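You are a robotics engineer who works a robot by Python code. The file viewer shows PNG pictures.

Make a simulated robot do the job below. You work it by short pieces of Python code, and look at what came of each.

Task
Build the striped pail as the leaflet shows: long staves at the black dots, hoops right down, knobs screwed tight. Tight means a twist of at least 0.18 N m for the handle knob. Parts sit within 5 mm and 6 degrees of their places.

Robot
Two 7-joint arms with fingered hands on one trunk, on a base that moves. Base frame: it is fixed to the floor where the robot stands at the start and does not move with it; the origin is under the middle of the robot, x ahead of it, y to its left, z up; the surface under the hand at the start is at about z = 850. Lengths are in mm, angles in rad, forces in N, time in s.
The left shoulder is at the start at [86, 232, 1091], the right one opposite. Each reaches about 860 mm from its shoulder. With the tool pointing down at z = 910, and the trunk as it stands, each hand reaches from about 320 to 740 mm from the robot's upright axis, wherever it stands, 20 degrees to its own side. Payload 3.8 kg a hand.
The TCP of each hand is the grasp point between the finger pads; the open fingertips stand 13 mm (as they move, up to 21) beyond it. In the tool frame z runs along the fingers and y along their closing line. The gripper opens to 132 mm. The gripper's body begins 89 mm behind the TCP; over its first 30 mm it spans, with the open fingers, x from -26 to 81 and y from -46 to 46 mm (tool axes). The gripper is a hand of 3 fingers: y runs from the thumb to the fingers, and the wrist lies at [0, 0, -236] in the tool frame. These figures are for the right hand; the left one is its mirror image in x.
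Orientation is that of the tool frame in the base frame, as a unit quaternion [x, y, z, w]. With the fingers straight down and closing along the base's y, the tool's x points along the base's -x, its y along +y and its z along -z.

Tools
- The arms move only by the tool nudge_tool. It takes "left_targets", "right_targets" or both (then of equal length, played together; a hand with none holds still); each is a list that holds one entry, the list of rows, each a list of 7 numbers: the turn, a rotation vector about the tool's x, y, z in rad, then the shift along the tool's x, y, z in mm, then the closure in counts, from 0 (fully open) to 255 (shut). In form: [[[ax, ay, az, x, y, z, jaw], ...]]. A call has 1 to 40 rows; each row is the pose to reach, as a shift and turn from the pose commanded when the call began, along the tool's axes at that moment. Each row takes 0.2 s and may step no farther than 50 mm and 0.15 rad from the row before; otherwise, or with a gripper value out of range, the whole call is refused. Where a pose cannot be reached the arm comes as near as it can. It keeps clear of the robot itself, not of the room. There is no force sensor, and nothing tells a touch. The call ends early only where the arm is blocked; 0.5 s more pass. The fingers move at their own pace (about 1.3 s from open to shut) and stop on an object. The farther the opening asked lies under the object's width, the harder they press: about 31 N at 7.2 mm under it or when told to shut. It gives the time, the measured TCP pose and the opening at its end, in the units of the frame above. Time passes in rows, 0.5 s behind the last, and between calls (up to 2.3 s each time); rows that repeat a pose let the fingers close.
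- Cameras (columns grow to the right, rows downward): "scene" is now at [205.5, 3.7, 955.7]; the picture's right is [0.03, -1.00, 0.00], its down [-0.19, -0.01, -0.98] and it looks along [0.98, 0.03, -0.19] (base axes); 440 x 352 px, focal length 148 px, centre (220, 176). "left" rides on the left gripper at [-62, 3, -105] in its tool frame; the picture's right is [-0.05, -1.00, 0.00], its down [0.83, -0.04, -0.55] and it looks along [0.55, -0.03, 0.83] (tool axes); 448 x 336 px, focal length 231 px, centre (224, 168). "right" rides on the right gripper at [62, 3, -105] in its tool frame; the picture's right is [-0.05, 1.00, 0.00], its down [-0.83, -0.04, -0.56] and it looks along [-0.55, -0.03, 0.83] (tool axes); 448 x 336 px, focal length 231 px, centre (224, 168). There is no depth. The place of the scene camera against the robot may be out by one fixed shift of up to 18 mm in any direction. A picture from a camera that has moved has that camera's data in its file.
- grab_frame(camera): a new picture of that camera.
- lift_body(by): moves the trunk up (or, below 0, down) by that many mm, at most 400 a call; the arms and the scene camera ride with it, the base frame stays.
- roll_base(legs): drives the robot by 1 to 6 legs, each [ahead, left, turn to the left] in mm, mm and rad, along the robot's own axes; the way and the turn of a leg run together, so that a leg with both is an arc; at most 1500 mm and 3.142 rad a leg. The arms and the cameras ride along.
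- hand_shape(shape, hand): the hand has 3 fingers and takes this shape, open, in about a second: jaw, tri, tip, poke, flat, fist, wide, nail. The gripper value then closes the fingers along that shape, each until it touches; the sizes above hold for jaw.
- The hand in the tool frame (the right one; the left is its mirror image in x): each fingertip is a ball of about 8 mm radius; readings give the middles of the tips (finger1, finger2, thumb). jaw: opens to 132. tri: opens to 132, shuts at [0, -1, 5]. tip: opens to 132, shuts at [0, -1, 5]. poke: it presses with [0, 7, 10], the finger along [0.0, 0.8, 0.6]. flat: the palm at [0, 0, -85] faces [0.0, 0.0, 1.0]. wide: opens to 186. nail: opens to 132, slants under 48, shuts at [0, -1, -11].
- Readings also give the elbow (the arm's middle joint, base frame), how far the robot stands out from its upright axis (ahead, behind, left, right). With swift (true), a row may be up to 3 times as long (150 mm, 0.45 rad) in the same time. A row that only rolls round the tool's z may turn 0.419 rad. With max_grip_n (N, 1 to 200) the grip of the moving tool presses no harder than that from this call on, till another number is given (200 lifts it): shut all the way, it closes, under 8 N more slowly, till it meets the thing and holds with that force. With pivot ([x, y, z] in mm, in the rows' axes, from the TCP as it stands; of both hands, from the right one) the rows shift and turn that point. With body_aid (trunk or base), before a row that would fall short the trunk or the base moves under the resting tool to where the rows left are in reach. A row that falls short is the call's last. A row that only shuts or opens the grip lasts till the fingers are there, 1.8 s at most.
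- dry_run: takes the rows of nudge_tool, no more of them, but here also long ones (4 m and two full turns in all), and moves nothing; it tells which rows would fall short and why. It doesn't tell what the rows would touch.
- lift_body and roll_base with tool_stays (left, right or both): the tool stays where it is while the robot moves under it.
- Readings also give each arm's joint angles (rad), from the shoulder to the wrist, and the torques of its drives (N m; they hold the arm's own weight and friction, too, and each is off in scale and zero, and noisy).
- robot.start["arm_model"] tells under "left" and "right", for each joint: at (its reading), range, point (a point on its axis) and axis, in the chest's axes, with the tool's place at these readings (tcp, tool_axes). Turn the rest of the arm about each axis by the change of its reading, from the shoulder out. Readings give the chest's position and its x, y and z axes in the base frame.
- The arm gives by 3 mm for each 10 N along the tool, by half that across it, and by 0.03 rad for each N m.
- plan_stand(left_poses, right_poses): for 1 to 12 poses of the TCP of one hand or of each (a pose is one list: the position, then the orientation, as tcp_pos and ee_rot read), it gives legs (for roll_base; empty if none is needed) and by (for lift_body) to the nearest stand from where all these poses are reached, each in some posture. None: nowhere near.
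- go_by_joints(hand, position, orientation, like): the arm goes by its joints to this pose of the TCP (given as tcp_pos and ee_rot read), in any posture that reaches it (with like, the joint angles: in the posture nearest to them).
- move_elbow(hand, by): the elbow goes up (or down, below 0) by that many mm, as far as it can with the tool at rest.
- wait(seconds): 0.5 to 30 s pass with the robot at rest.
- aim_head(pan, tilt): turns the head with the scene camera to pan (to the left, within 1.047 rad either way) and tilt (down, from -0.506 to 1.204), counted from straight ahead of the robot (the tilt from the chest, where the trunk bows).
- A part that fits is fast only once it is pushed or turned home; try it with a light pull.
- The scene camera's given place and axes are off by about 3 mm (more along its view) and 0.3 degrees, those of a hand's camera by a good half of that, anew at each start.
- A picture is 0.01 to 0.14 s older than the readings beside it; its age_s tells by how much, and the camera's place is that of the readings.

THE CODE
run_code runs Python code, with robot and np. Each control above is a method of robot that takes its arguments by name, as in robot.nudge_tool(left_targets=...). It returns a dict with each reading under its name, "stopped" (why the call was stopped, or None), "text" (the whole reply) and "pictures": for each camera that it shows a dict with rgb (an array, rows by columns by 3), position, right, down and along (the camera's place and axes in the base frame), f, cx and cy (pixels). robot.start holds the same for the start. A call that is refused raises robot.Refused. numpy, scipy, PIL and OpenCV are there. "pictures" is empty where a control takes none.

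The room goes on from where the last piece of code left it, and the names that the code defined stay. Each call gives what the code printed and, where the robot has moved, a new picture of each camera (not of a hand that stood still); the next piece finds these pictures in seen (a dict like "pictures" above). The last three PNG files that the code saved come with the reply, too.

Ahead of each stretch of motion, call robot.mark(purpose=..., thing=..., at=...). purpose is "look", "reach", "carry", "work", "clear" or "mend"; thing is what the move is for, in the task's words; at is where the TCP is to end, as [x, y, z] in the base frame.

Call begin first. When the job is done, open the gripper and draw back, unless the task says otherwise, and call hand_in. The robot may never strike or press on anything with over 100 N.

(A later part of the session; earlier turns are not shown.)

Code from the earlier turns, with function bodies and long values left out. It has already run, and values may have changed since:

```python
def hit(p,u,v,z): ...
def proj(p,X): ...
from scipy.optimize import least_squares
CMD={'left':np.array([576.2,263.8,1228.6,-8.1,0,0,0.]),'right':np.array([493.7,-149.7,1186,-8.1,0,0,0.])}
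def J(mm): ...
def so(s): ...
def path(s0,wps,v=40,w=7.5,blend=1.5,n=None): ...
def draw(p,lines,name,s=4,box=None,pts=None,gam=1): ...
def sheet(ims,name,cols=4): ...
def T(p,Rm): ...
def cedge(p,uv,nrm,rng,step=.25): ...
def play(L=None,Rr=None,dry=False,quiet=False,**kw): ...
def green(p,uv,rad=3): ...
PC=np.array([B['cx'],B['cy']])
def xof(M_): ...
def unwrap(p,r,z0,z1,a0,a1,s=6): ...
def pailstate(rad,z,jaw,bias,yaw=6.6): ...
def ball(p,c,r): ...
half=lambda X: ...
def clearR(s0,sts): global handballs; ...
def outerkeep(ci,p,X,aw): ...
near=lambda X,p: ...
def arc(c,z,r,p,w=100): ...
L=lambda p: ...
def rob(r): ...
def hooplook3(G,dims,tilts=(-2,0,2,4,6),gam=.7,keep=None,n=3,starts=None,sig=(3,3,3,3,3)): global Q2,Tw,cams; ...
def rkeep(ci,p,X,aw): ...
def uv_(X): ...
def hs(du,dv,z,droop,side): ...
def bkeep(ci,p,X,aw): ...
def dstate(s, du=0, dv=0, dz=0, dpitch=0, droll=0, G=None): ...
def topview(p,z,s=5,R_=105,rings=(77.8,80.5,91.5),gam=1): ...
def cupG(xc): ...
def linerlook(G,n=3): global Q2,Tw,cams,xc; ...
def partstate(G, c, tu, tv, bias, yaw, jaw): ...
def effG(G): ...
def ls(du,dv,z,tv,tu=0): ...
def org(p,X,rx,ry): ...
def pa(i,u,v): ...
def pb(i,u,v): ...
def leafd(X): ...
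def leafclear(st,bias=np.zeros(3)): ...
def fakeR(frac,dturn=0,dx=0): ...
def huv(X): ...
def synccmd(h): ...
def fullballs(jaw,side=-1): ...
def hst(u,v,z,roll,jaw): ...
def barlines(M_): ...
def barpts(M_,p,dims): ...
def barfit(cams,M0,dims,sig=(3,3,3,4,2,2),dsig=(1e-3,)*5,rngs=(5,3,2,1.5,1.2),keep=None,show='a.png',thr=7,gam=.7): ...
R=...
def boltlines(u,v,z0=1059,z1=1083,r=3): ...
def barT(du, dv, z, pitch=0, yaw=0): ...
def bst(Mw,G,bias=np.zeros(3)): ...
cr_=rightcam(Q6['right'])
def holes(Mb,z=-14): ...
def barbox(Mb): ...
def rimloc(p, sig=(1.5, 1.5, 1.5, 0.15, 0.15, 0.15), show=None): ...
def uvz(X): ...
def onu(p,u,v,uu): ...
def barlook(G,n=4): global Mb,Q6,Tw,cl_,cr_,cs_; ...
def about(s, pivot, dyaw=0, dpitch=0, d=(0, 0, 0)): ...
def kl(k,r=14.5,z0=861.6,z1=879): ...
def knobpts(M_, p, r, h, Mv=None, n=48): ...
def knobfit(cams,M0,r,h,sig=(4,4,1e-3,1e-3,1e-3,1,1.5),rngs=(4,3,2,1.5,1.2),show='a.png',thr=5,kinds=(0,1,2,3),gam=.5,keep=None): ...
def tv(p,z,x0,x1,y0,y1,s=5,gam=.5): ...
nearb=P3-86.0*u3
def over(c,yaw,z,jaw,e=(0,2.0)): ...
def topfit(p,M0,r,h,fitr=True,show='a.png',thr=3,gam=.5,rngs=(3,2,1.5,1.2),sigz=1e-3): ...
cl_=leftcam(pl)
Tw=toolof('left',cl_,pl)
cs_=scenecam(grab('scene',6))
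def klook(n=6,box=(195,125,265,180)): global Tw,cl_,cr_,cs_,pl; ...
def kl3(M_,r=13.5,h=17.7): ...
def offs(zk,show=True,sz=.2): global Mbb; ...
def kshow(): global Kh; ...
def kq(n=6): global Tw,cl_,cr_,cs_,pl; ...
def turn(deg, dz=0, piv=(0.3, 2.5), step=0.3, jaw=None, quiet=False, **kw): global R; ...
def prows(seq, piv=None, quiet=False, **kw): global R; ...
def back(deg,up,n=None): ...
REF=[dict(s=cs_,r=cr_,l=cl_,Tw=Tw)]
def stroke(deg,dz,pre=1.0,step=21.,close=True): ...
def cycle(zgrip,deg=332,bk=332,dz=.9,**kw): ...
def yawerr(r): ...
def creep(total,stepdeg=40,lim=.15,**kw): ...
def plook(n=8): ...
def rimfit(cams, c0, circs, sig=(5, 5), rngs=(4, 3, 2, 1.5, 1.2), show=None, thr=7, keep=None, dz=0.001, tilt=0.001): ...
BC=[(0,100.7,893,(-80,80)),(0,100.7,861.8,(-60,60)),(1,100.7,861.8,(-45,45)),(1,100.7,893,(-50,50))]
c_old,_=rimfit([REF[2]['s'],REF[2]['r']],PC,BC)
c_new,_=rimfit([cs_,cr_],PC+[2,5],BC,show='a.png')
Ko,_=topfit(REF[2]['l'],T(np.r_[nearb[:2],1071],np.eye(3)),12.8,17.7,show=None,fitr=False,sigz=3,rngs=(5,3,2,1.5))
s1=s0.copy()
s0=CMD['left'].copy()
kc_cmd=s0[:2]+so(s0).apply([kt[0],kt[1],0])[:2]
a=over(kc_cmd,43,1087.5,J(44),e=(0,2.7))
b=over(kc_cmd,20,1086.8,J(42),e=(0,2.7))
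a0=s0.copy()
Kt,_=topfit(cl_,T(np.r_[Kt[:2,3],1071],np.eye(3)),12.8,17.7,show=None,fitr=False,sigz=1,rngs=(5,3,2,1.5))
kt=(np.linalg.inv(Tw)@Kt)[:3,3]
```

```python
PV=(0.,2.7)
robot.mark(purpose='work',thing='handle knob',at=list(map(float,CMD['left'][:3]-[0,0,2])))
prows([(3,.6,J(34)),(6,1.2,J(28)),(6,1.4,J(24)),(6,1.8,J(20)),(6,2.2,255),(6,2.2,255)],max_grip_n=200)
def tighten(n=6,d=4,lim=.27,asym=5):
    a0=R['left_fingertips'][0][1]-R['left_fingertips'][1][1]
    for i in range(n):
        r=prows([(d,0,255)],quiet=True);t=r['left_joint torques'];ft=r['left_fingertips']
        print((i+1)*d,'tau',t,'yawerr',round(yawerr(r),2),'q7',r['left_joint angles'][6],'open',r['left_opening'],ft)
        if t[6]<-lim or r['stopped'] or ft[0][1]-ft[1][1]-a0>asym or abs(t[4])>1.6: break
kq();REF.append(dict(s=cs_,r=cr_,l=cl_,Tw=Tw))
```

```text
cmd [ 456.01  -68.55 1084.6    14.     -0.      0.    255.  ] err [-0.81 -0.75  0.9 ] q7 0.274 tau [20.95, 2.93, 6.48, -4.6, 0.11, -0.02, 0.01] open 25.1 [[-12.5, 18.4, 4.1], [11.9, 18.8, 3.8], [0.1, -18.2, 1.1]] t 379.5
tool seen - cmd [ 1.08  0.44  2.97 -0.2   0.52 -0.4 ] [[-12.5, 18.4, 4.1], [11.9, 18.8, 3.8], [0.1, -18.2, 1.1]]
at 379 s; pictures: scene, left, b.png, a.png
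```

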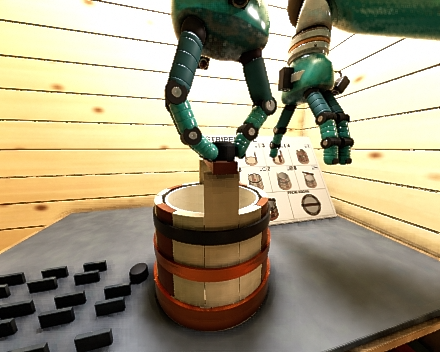

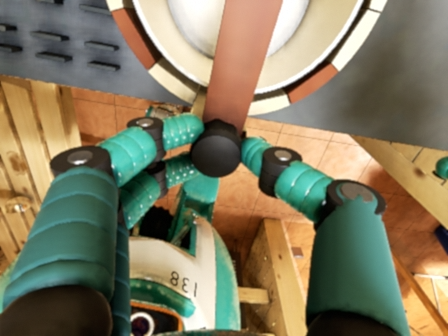

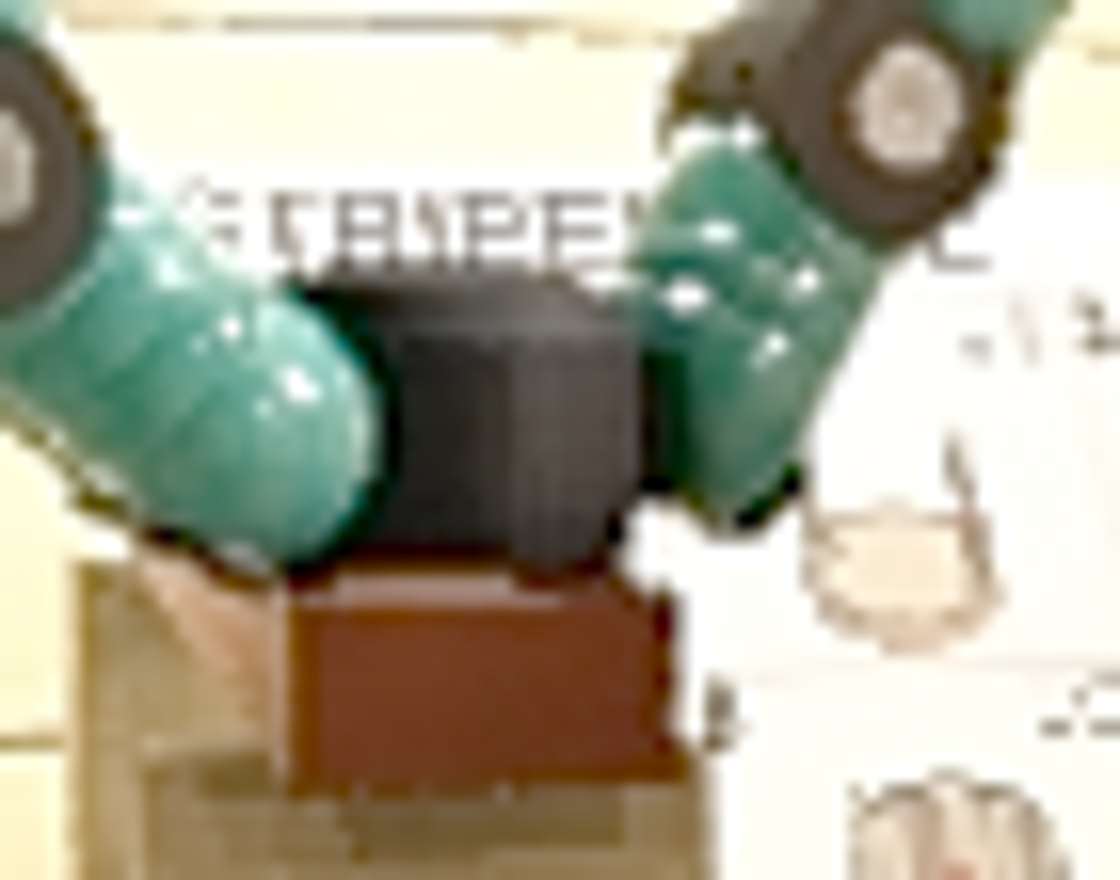

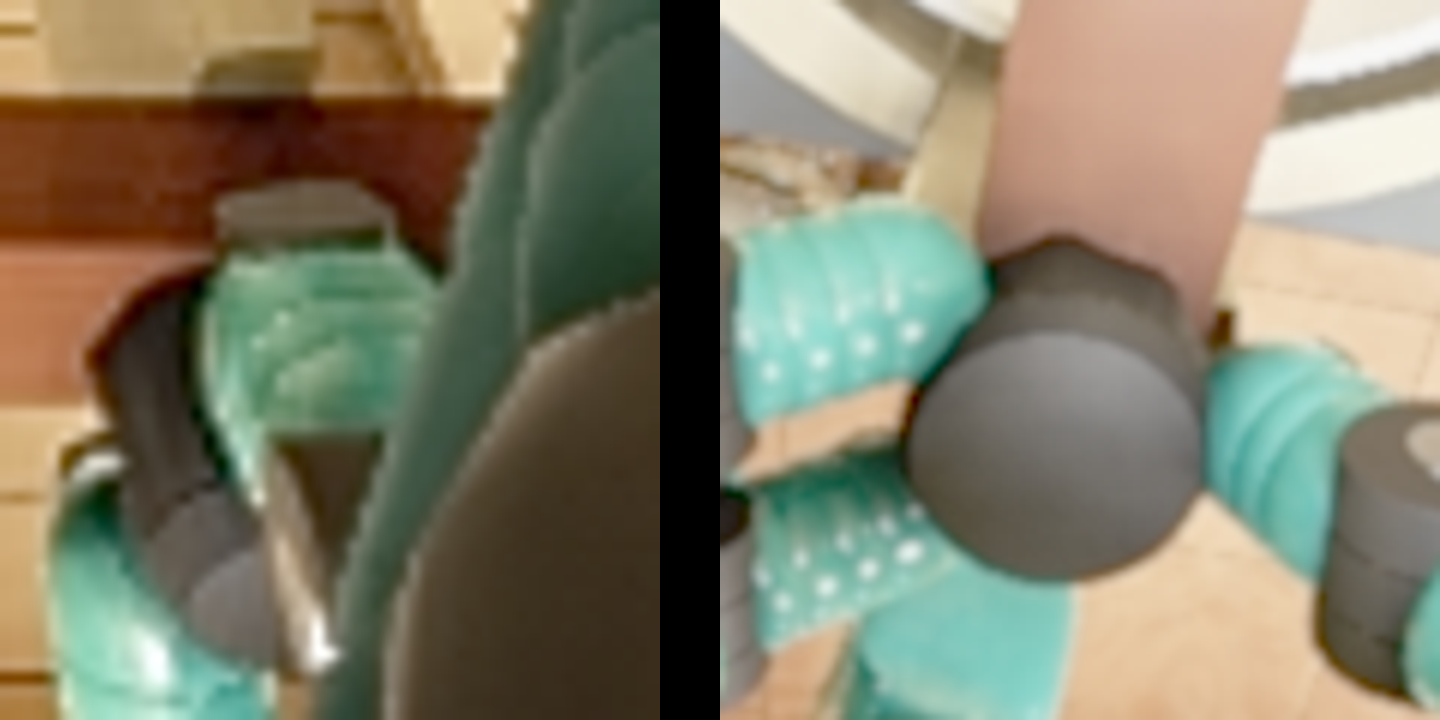

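```python
tighten(5,4);kq();REF.append(dict(s=cs_,r=cr_,l=cl_,Tw=Tw))
sheet([draw(REF[i]['s'],[],None,4.6,(140,125,290,340),gam=.8) for i in(-2,-1)],'c.png',2)
```

```text
4 tau [20.35, 3.94, 6.87, -4.0, -0.21, -0.21, -0.04] yawerr 0.44 q7 0.213 open 25.0 [[-12.5, 18.4, 4.1], [12.3, 17.5, 3.6], [0.1, -18.2, 1.1]]
8 tau [19.96, 2.88, 6.41, -4.67, -0.28, -0.27, -0.17] yawerr 0.42 q7 0.148 open 25.0 [[-12.5, 18.4, 4.1], [12.3, 17.5, 3.6], [-0.1, -16.6, 2.8]]
12 tau [19.41, 2.85, 6.51, -4.11, -0.41, -0.17, -0.22] yawerr 0.41 q7 0.08 open 24.9 [[-12.5, 18.4, 4.1], [12.1, 17.4, 4.2], [-0.1, -16.6, 2.8]]
16 tau [20.12, 4.16, 7.06, -4.51, -0.61, -0.39, -0.21] yawerr 0.51 q7 0.017 open 24.7 [[-12.5, 18.4, 4.1], [12.1, 17.4, 4.2], [-0.1, -16.6, 2.8]]
20 tau [20.65, 3.27, 7.26, -5.08, -0.87, -0.36, -0.26] yawerr 0.96 q7 -0.047 open 24.7 [[-12.5, 18.4, 4.1], [12.1, 17.4, 4.2], [-0.1, -16.6, 2.8]]
tool seen - cmd [ 1.07 -0.06  2.13  0.69  0.24  0.08] [[-12.5, 18.4, 4.1], [12.1, 17.4, 4.2], [-0.1, -16.6, 2.8]]
at 383 s; pictures: scene, left, b.png, a.png, c.png
```

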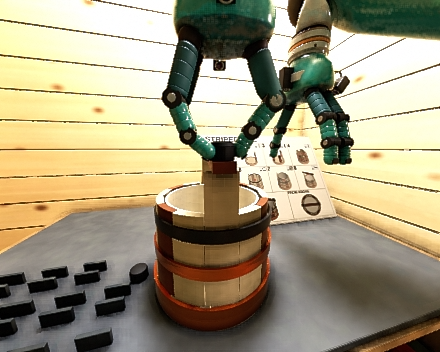

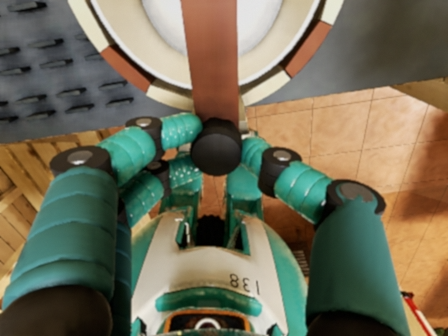

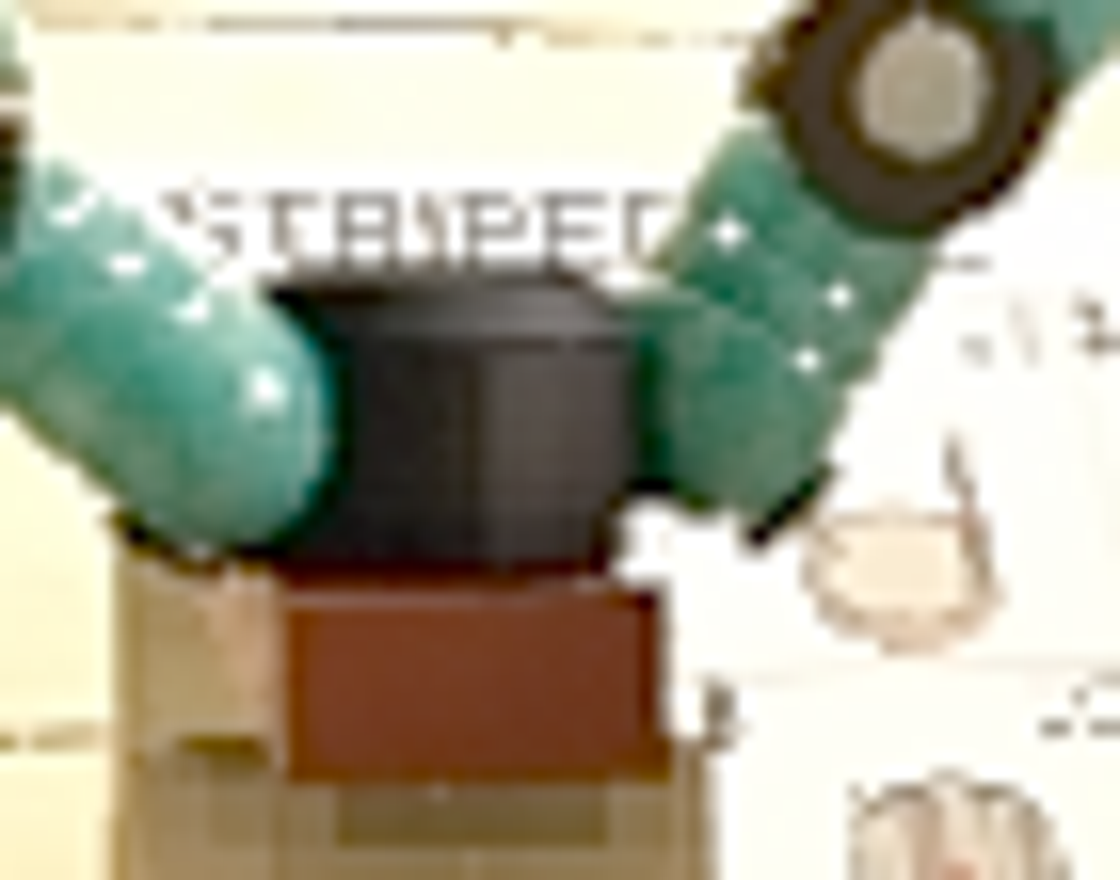

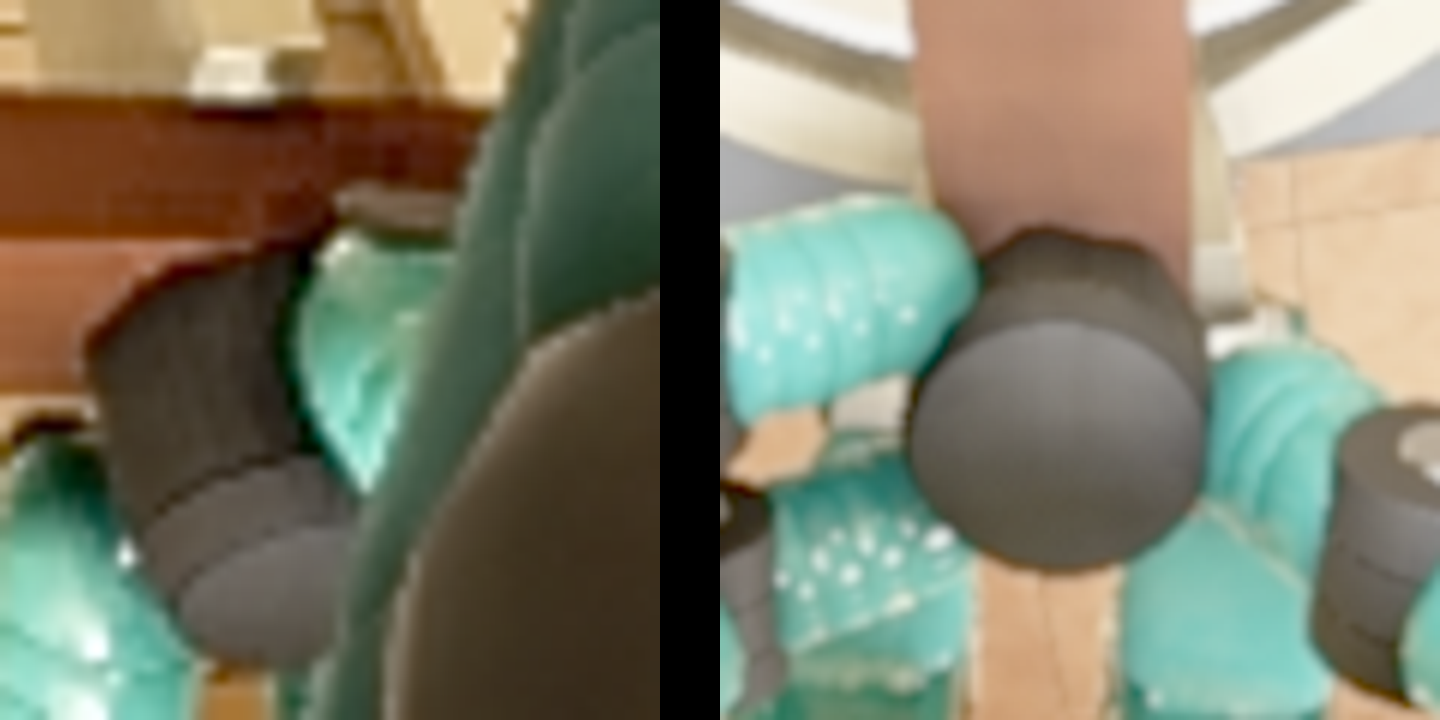

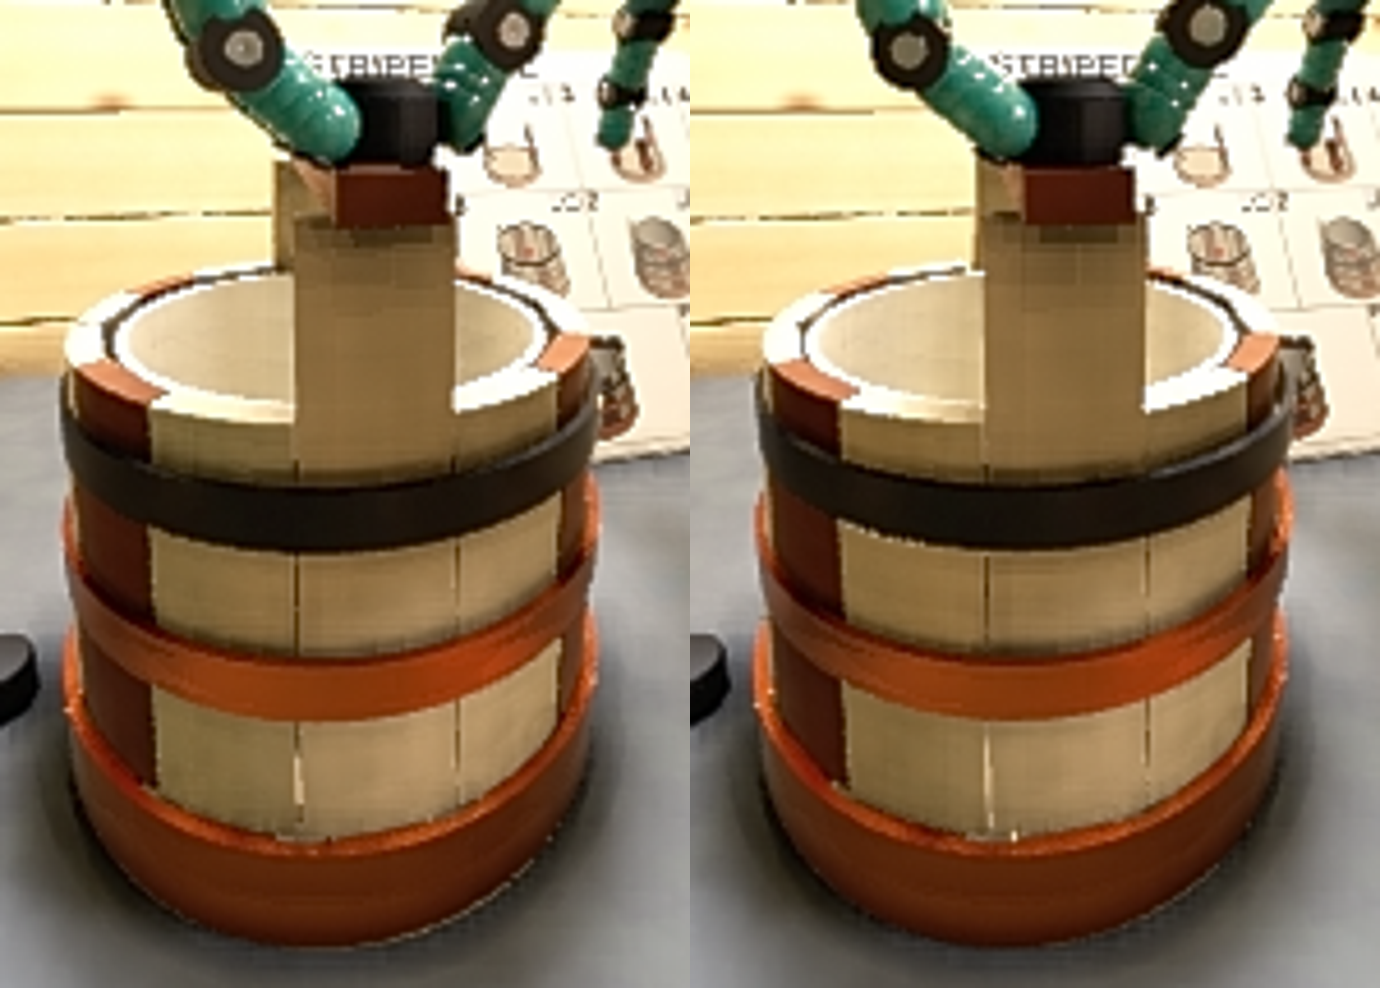

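```python
tighten(4,4,lim=.32);kq();REF.append(dict(s=cs_,r=cr_,l=cl_,Tw=Tw))
sheet([draw(REF[i]['s'],[],None,4.6,(140,125,290,340),gam=.8) for i in(-3,-1)],'c.png',2)
```

```text
4 tau [19.95, 3.13, 7.03, -4.23, -0.7, -0.34, -0.24] yawerr 0.82 q7 -0.113 open 24.5 [[-12.5, 18.4, 4.1], [11.9, 16.3, 3.9], [-0.1, -16.6, 2.8]]
8 tau [21.9, 3.37, 6.95, -5.38, -0.94, -0.51, -0.38] yawerr 0.79 q7 -0.182 open 24.3 [[-11.9, 19.2, 4.1], [11.9, 16.3, 3.9], [-0.1, -16.6, 2.8]]
tool seen - cmd [-0.02  0.4   2.83  0.57  0.34  0.25] [[-11.9, 19.2, 4.1], [11.9, 16.3, 3.9], [-0.1, -16.6, 2.8]]
at 383 s; pictures: scene, left, b.png, a.png, c.png
```

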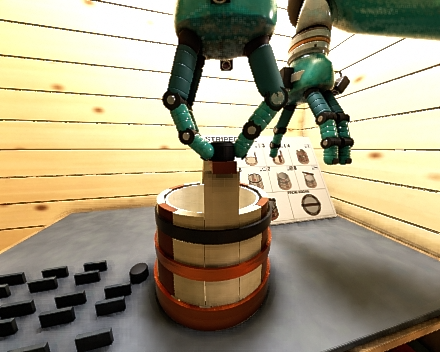

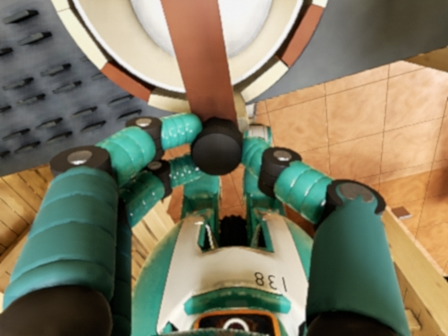

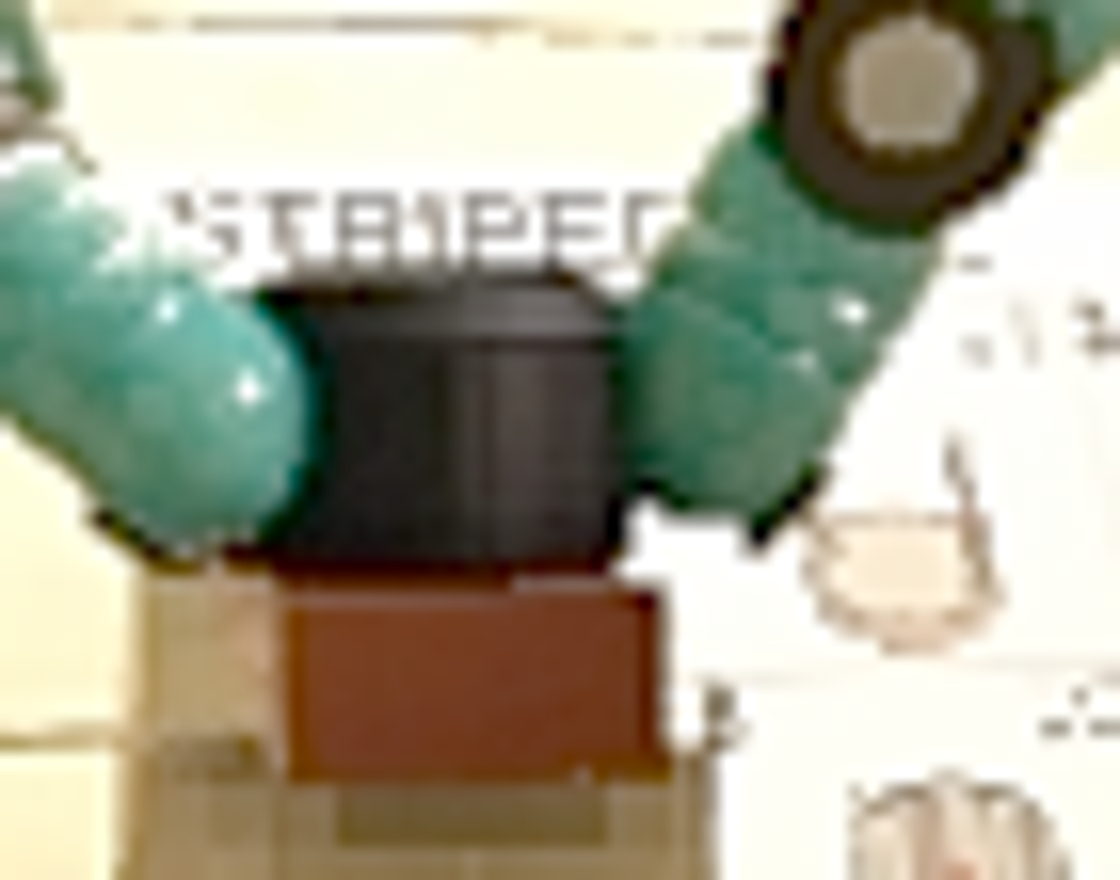

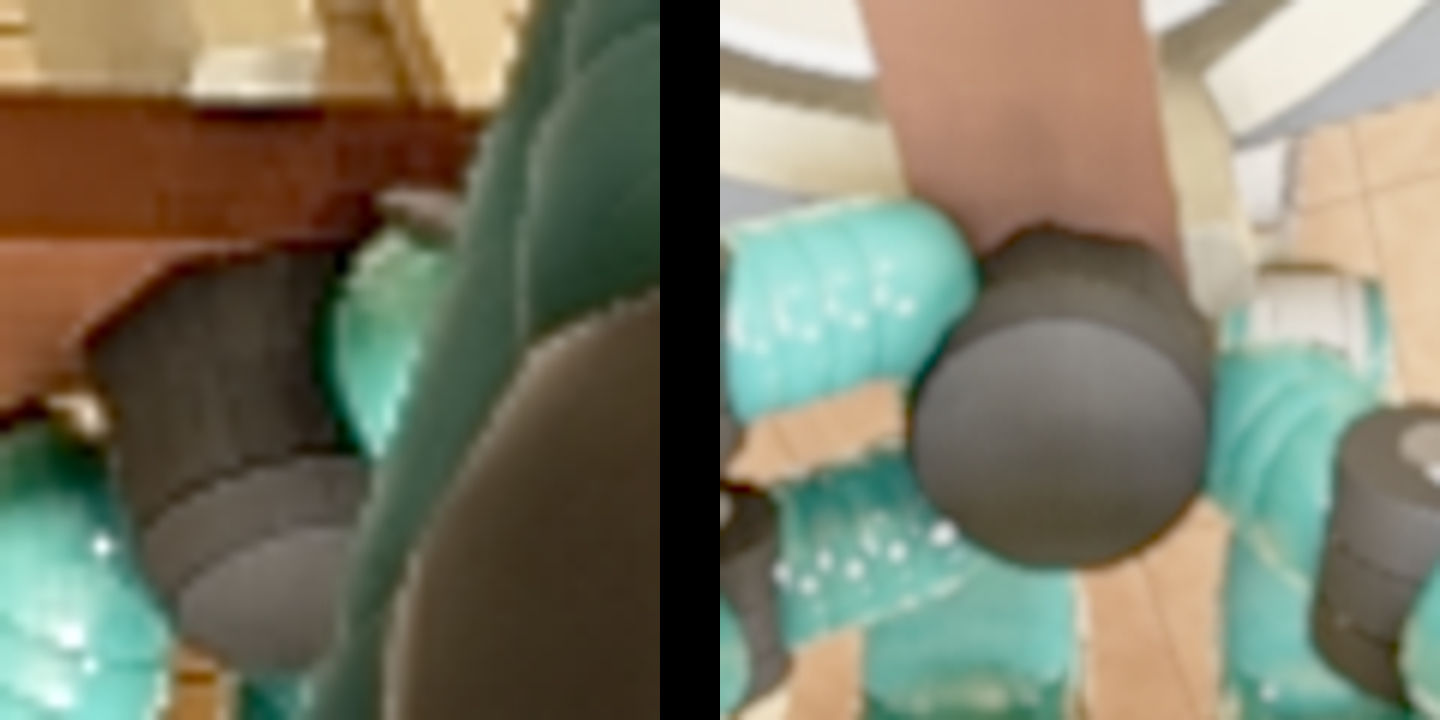

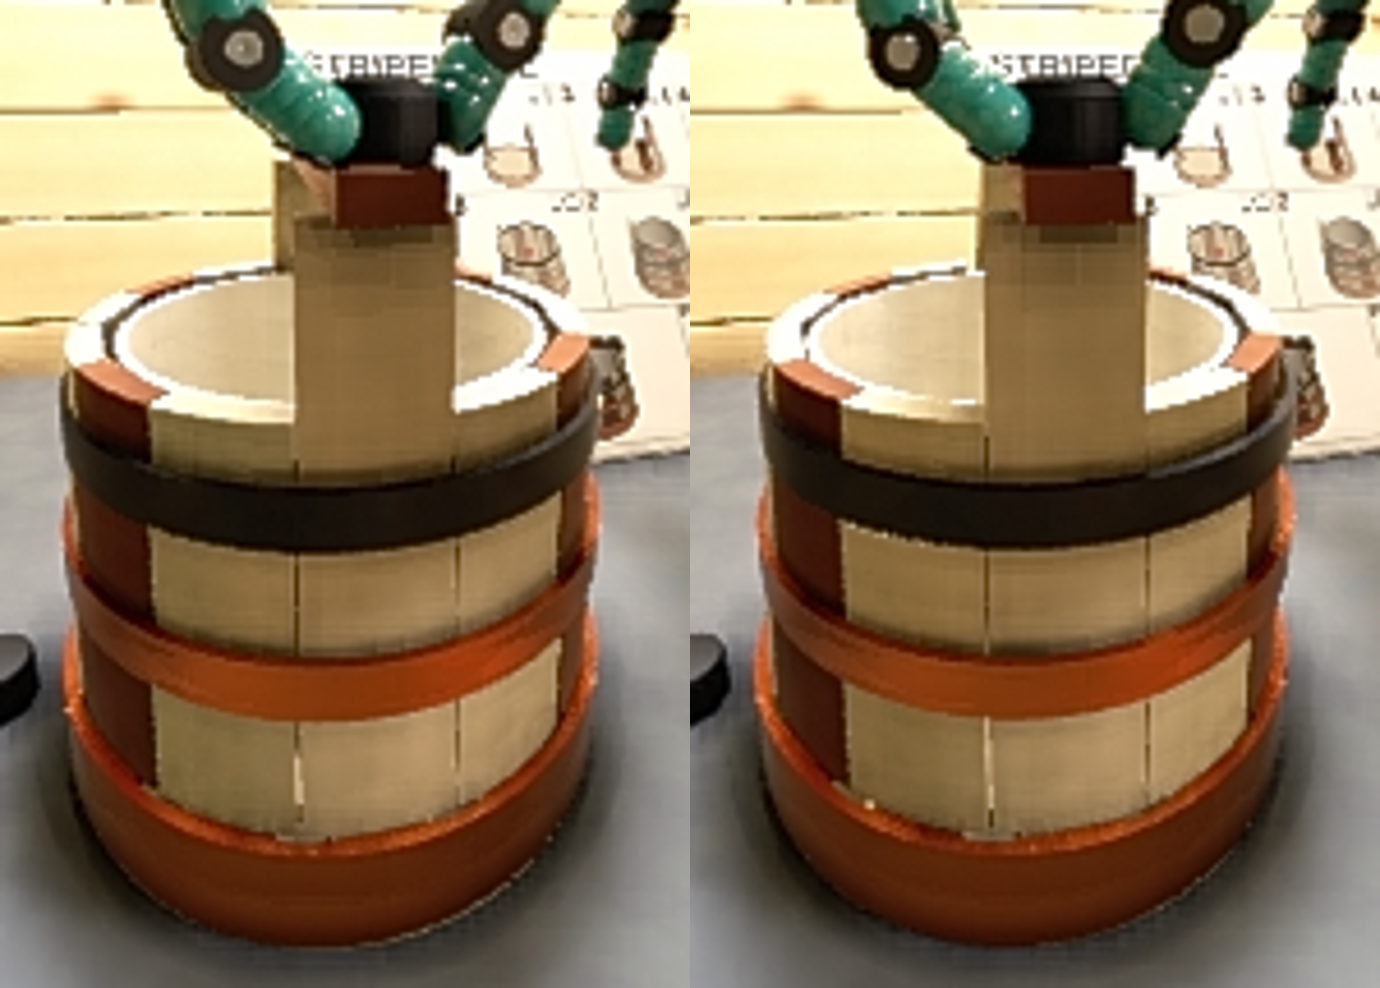

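```python
tighten(2,4,lim=.44,asym=2.5);kq();REF.append(dict(s=cs_,r=cr_,l=cl_,Tw=Tw))
sheet([draw(REF[i]['r'],[],None,3.1,(120,100,345,336),gam=.8) for i in(-4,-1)],'c.png',2)
```

```text
4 tau [20.14, 2.5, 7.18, -4.89, -0.76, -0.95, -0.44] yawerr 1.09 q7 -0.241 open 24.3 [[-11.9, 19.2, 4.1], [11.9, 16.3, 3.9], [-0.1, -16.6, 2.8]]
8 tau [19.81, 3.45, 6.81, -4.67, -0.76, -0.77, -0.33] yawerr 0.68 q7 -0.316 open 24.2 [[-11.9, 19.2, 4.1], [11.9, 16.3, 3.9], [-0.1, -16.6, 2.8]]
tool seen - cmd [ 0.51 -0.49  2.73  0.42  0.81  0.34] [[-11.9, 19.2, 4.1], [11.9, 16.3, 3.9], [-0.1, -16.6, 2.8]]
at 385 s; pictures: scene, left, b.png, a.png, c.png
```

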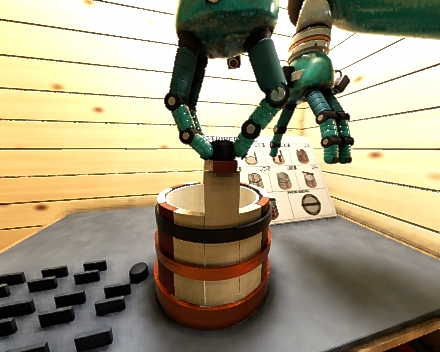

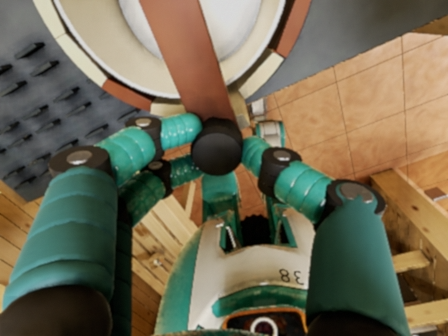

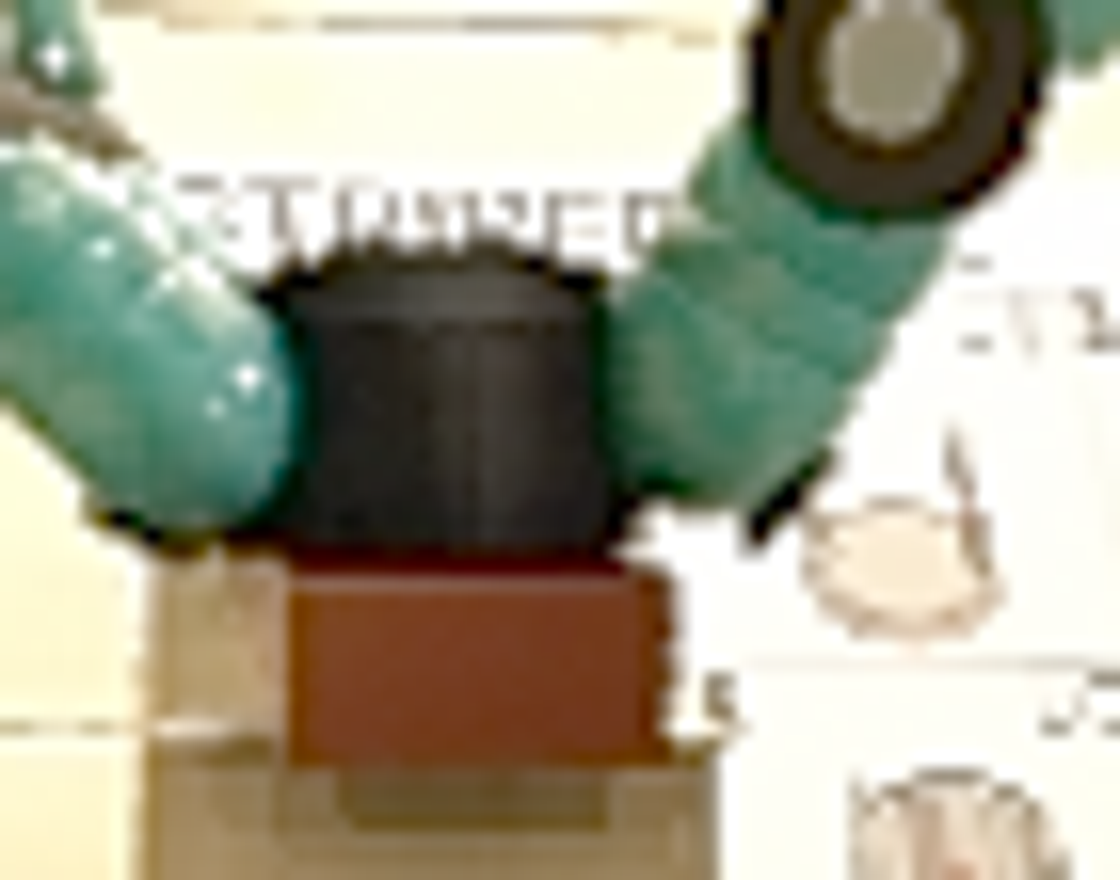

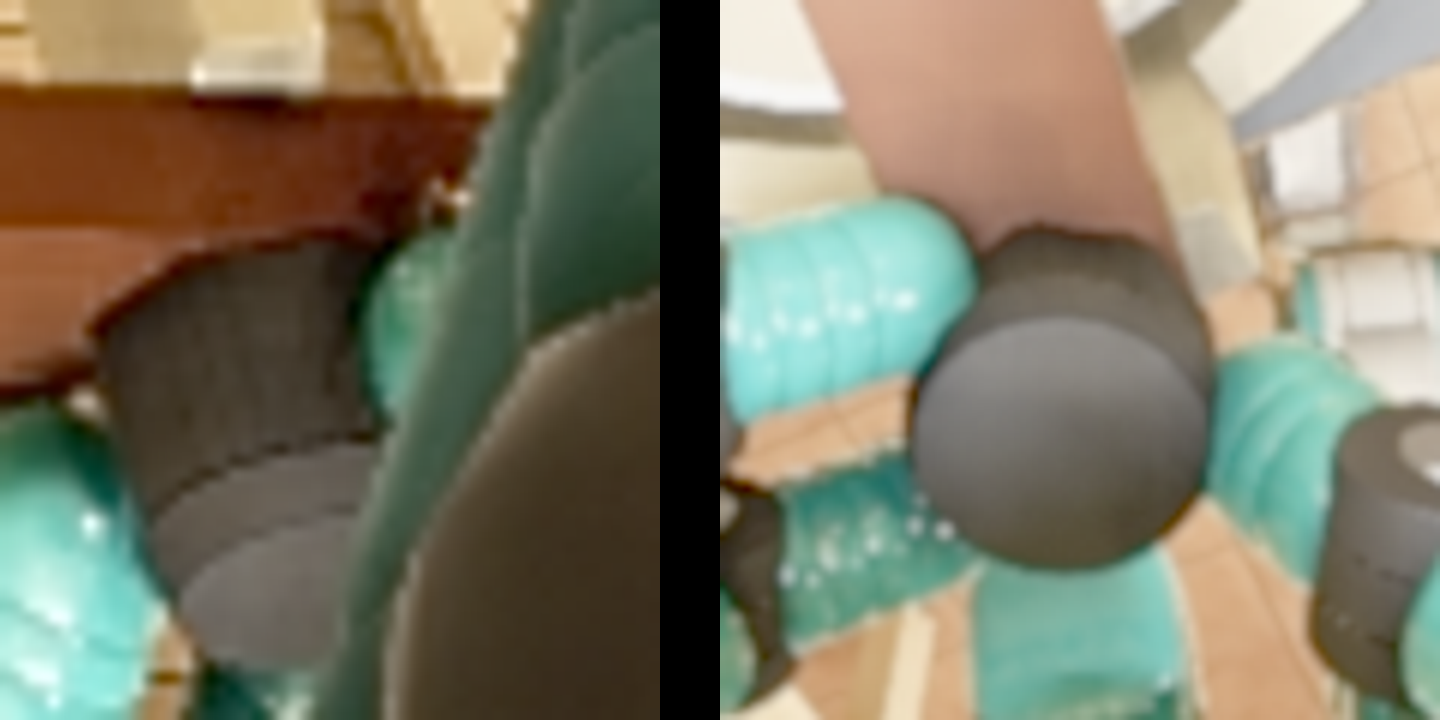

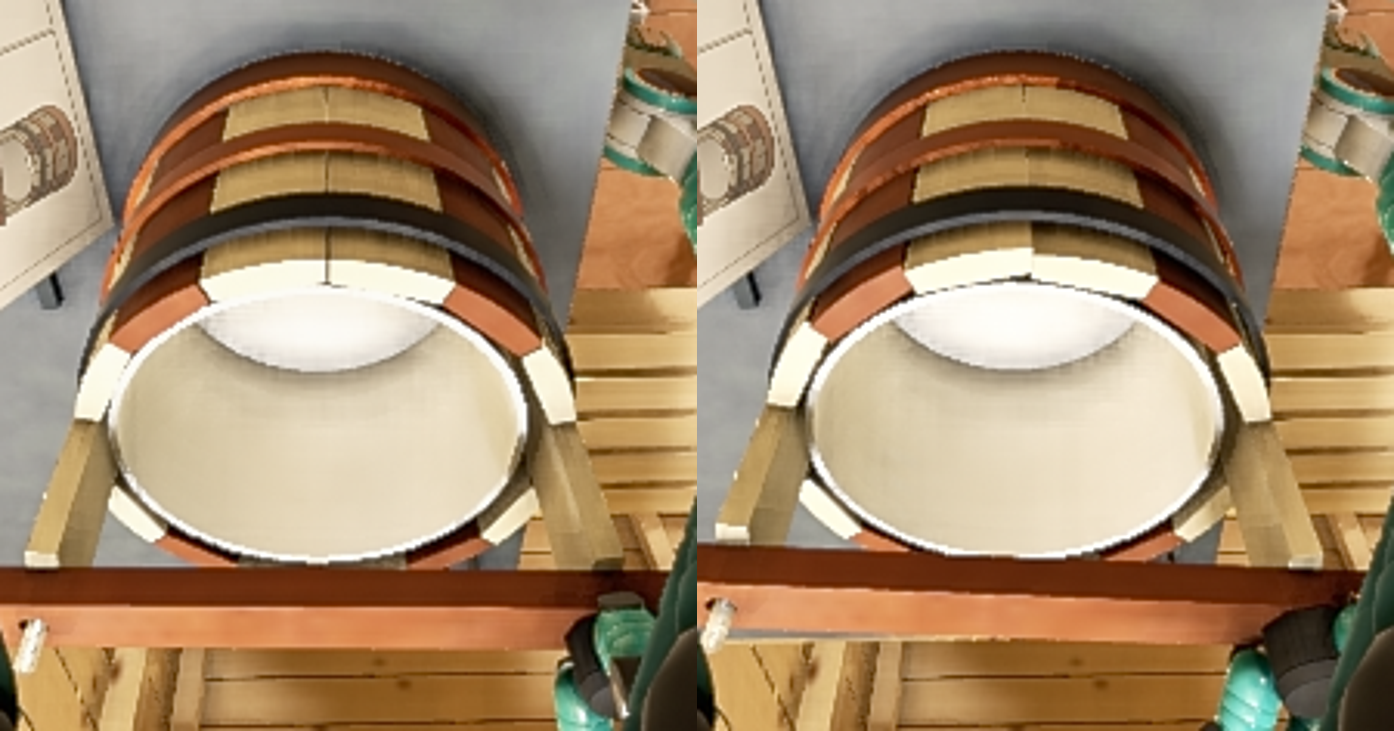

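```python
def unwind(n=5,d=3,lim=.0):
    for i in range(n):
        r=prows([(-d,0,255)],quiet=True);t=r['left_joint torques'];print(-(i+1)*d,'tau',t,'yawerr',round(yawerr(r),2),r['left_fingertips'])
        if t[6]>lim or r['stopped']: break
prows([(-3,0,255),(-6,0,255)]);
if R['left_joint torques'][6]<-.02: unwind(3,3,-.02)
kq();REF.append(dict(s=cs_,r=cr_,l=cl_,Tw=Tw))
sheet([draw(REF[i]['r'],[],None,3.1,(120,100,345,336),gam=.8) for i in(-5,-1)],'c.png',2)
```

```text
cmd [ 454.62  -68.53 1084.6   -16.     -0.      0.    255.  ] err [-2.32 -0.37  0.7 ] q7 -0.229 tau [20.38, 4.13, 7.41, -4.52, -0.36, -0.44, 0.04] open 24.2 [[-12.7, 18.5, 4.0], [11.9, 16.3, 3.9], [-0.1, -16.6, 2.8]] t 385.5
tool seen - cmd [ 1.34 -1.41  2.46 -0.2   0.68  0.35] [[-12.7, 18.5, 4.0], [11.9, 16.3, 3.9], [-0.1, -16.6, 2.8]]
at 385 s; pictures: scene, left, b.png, a.png, c.png
```

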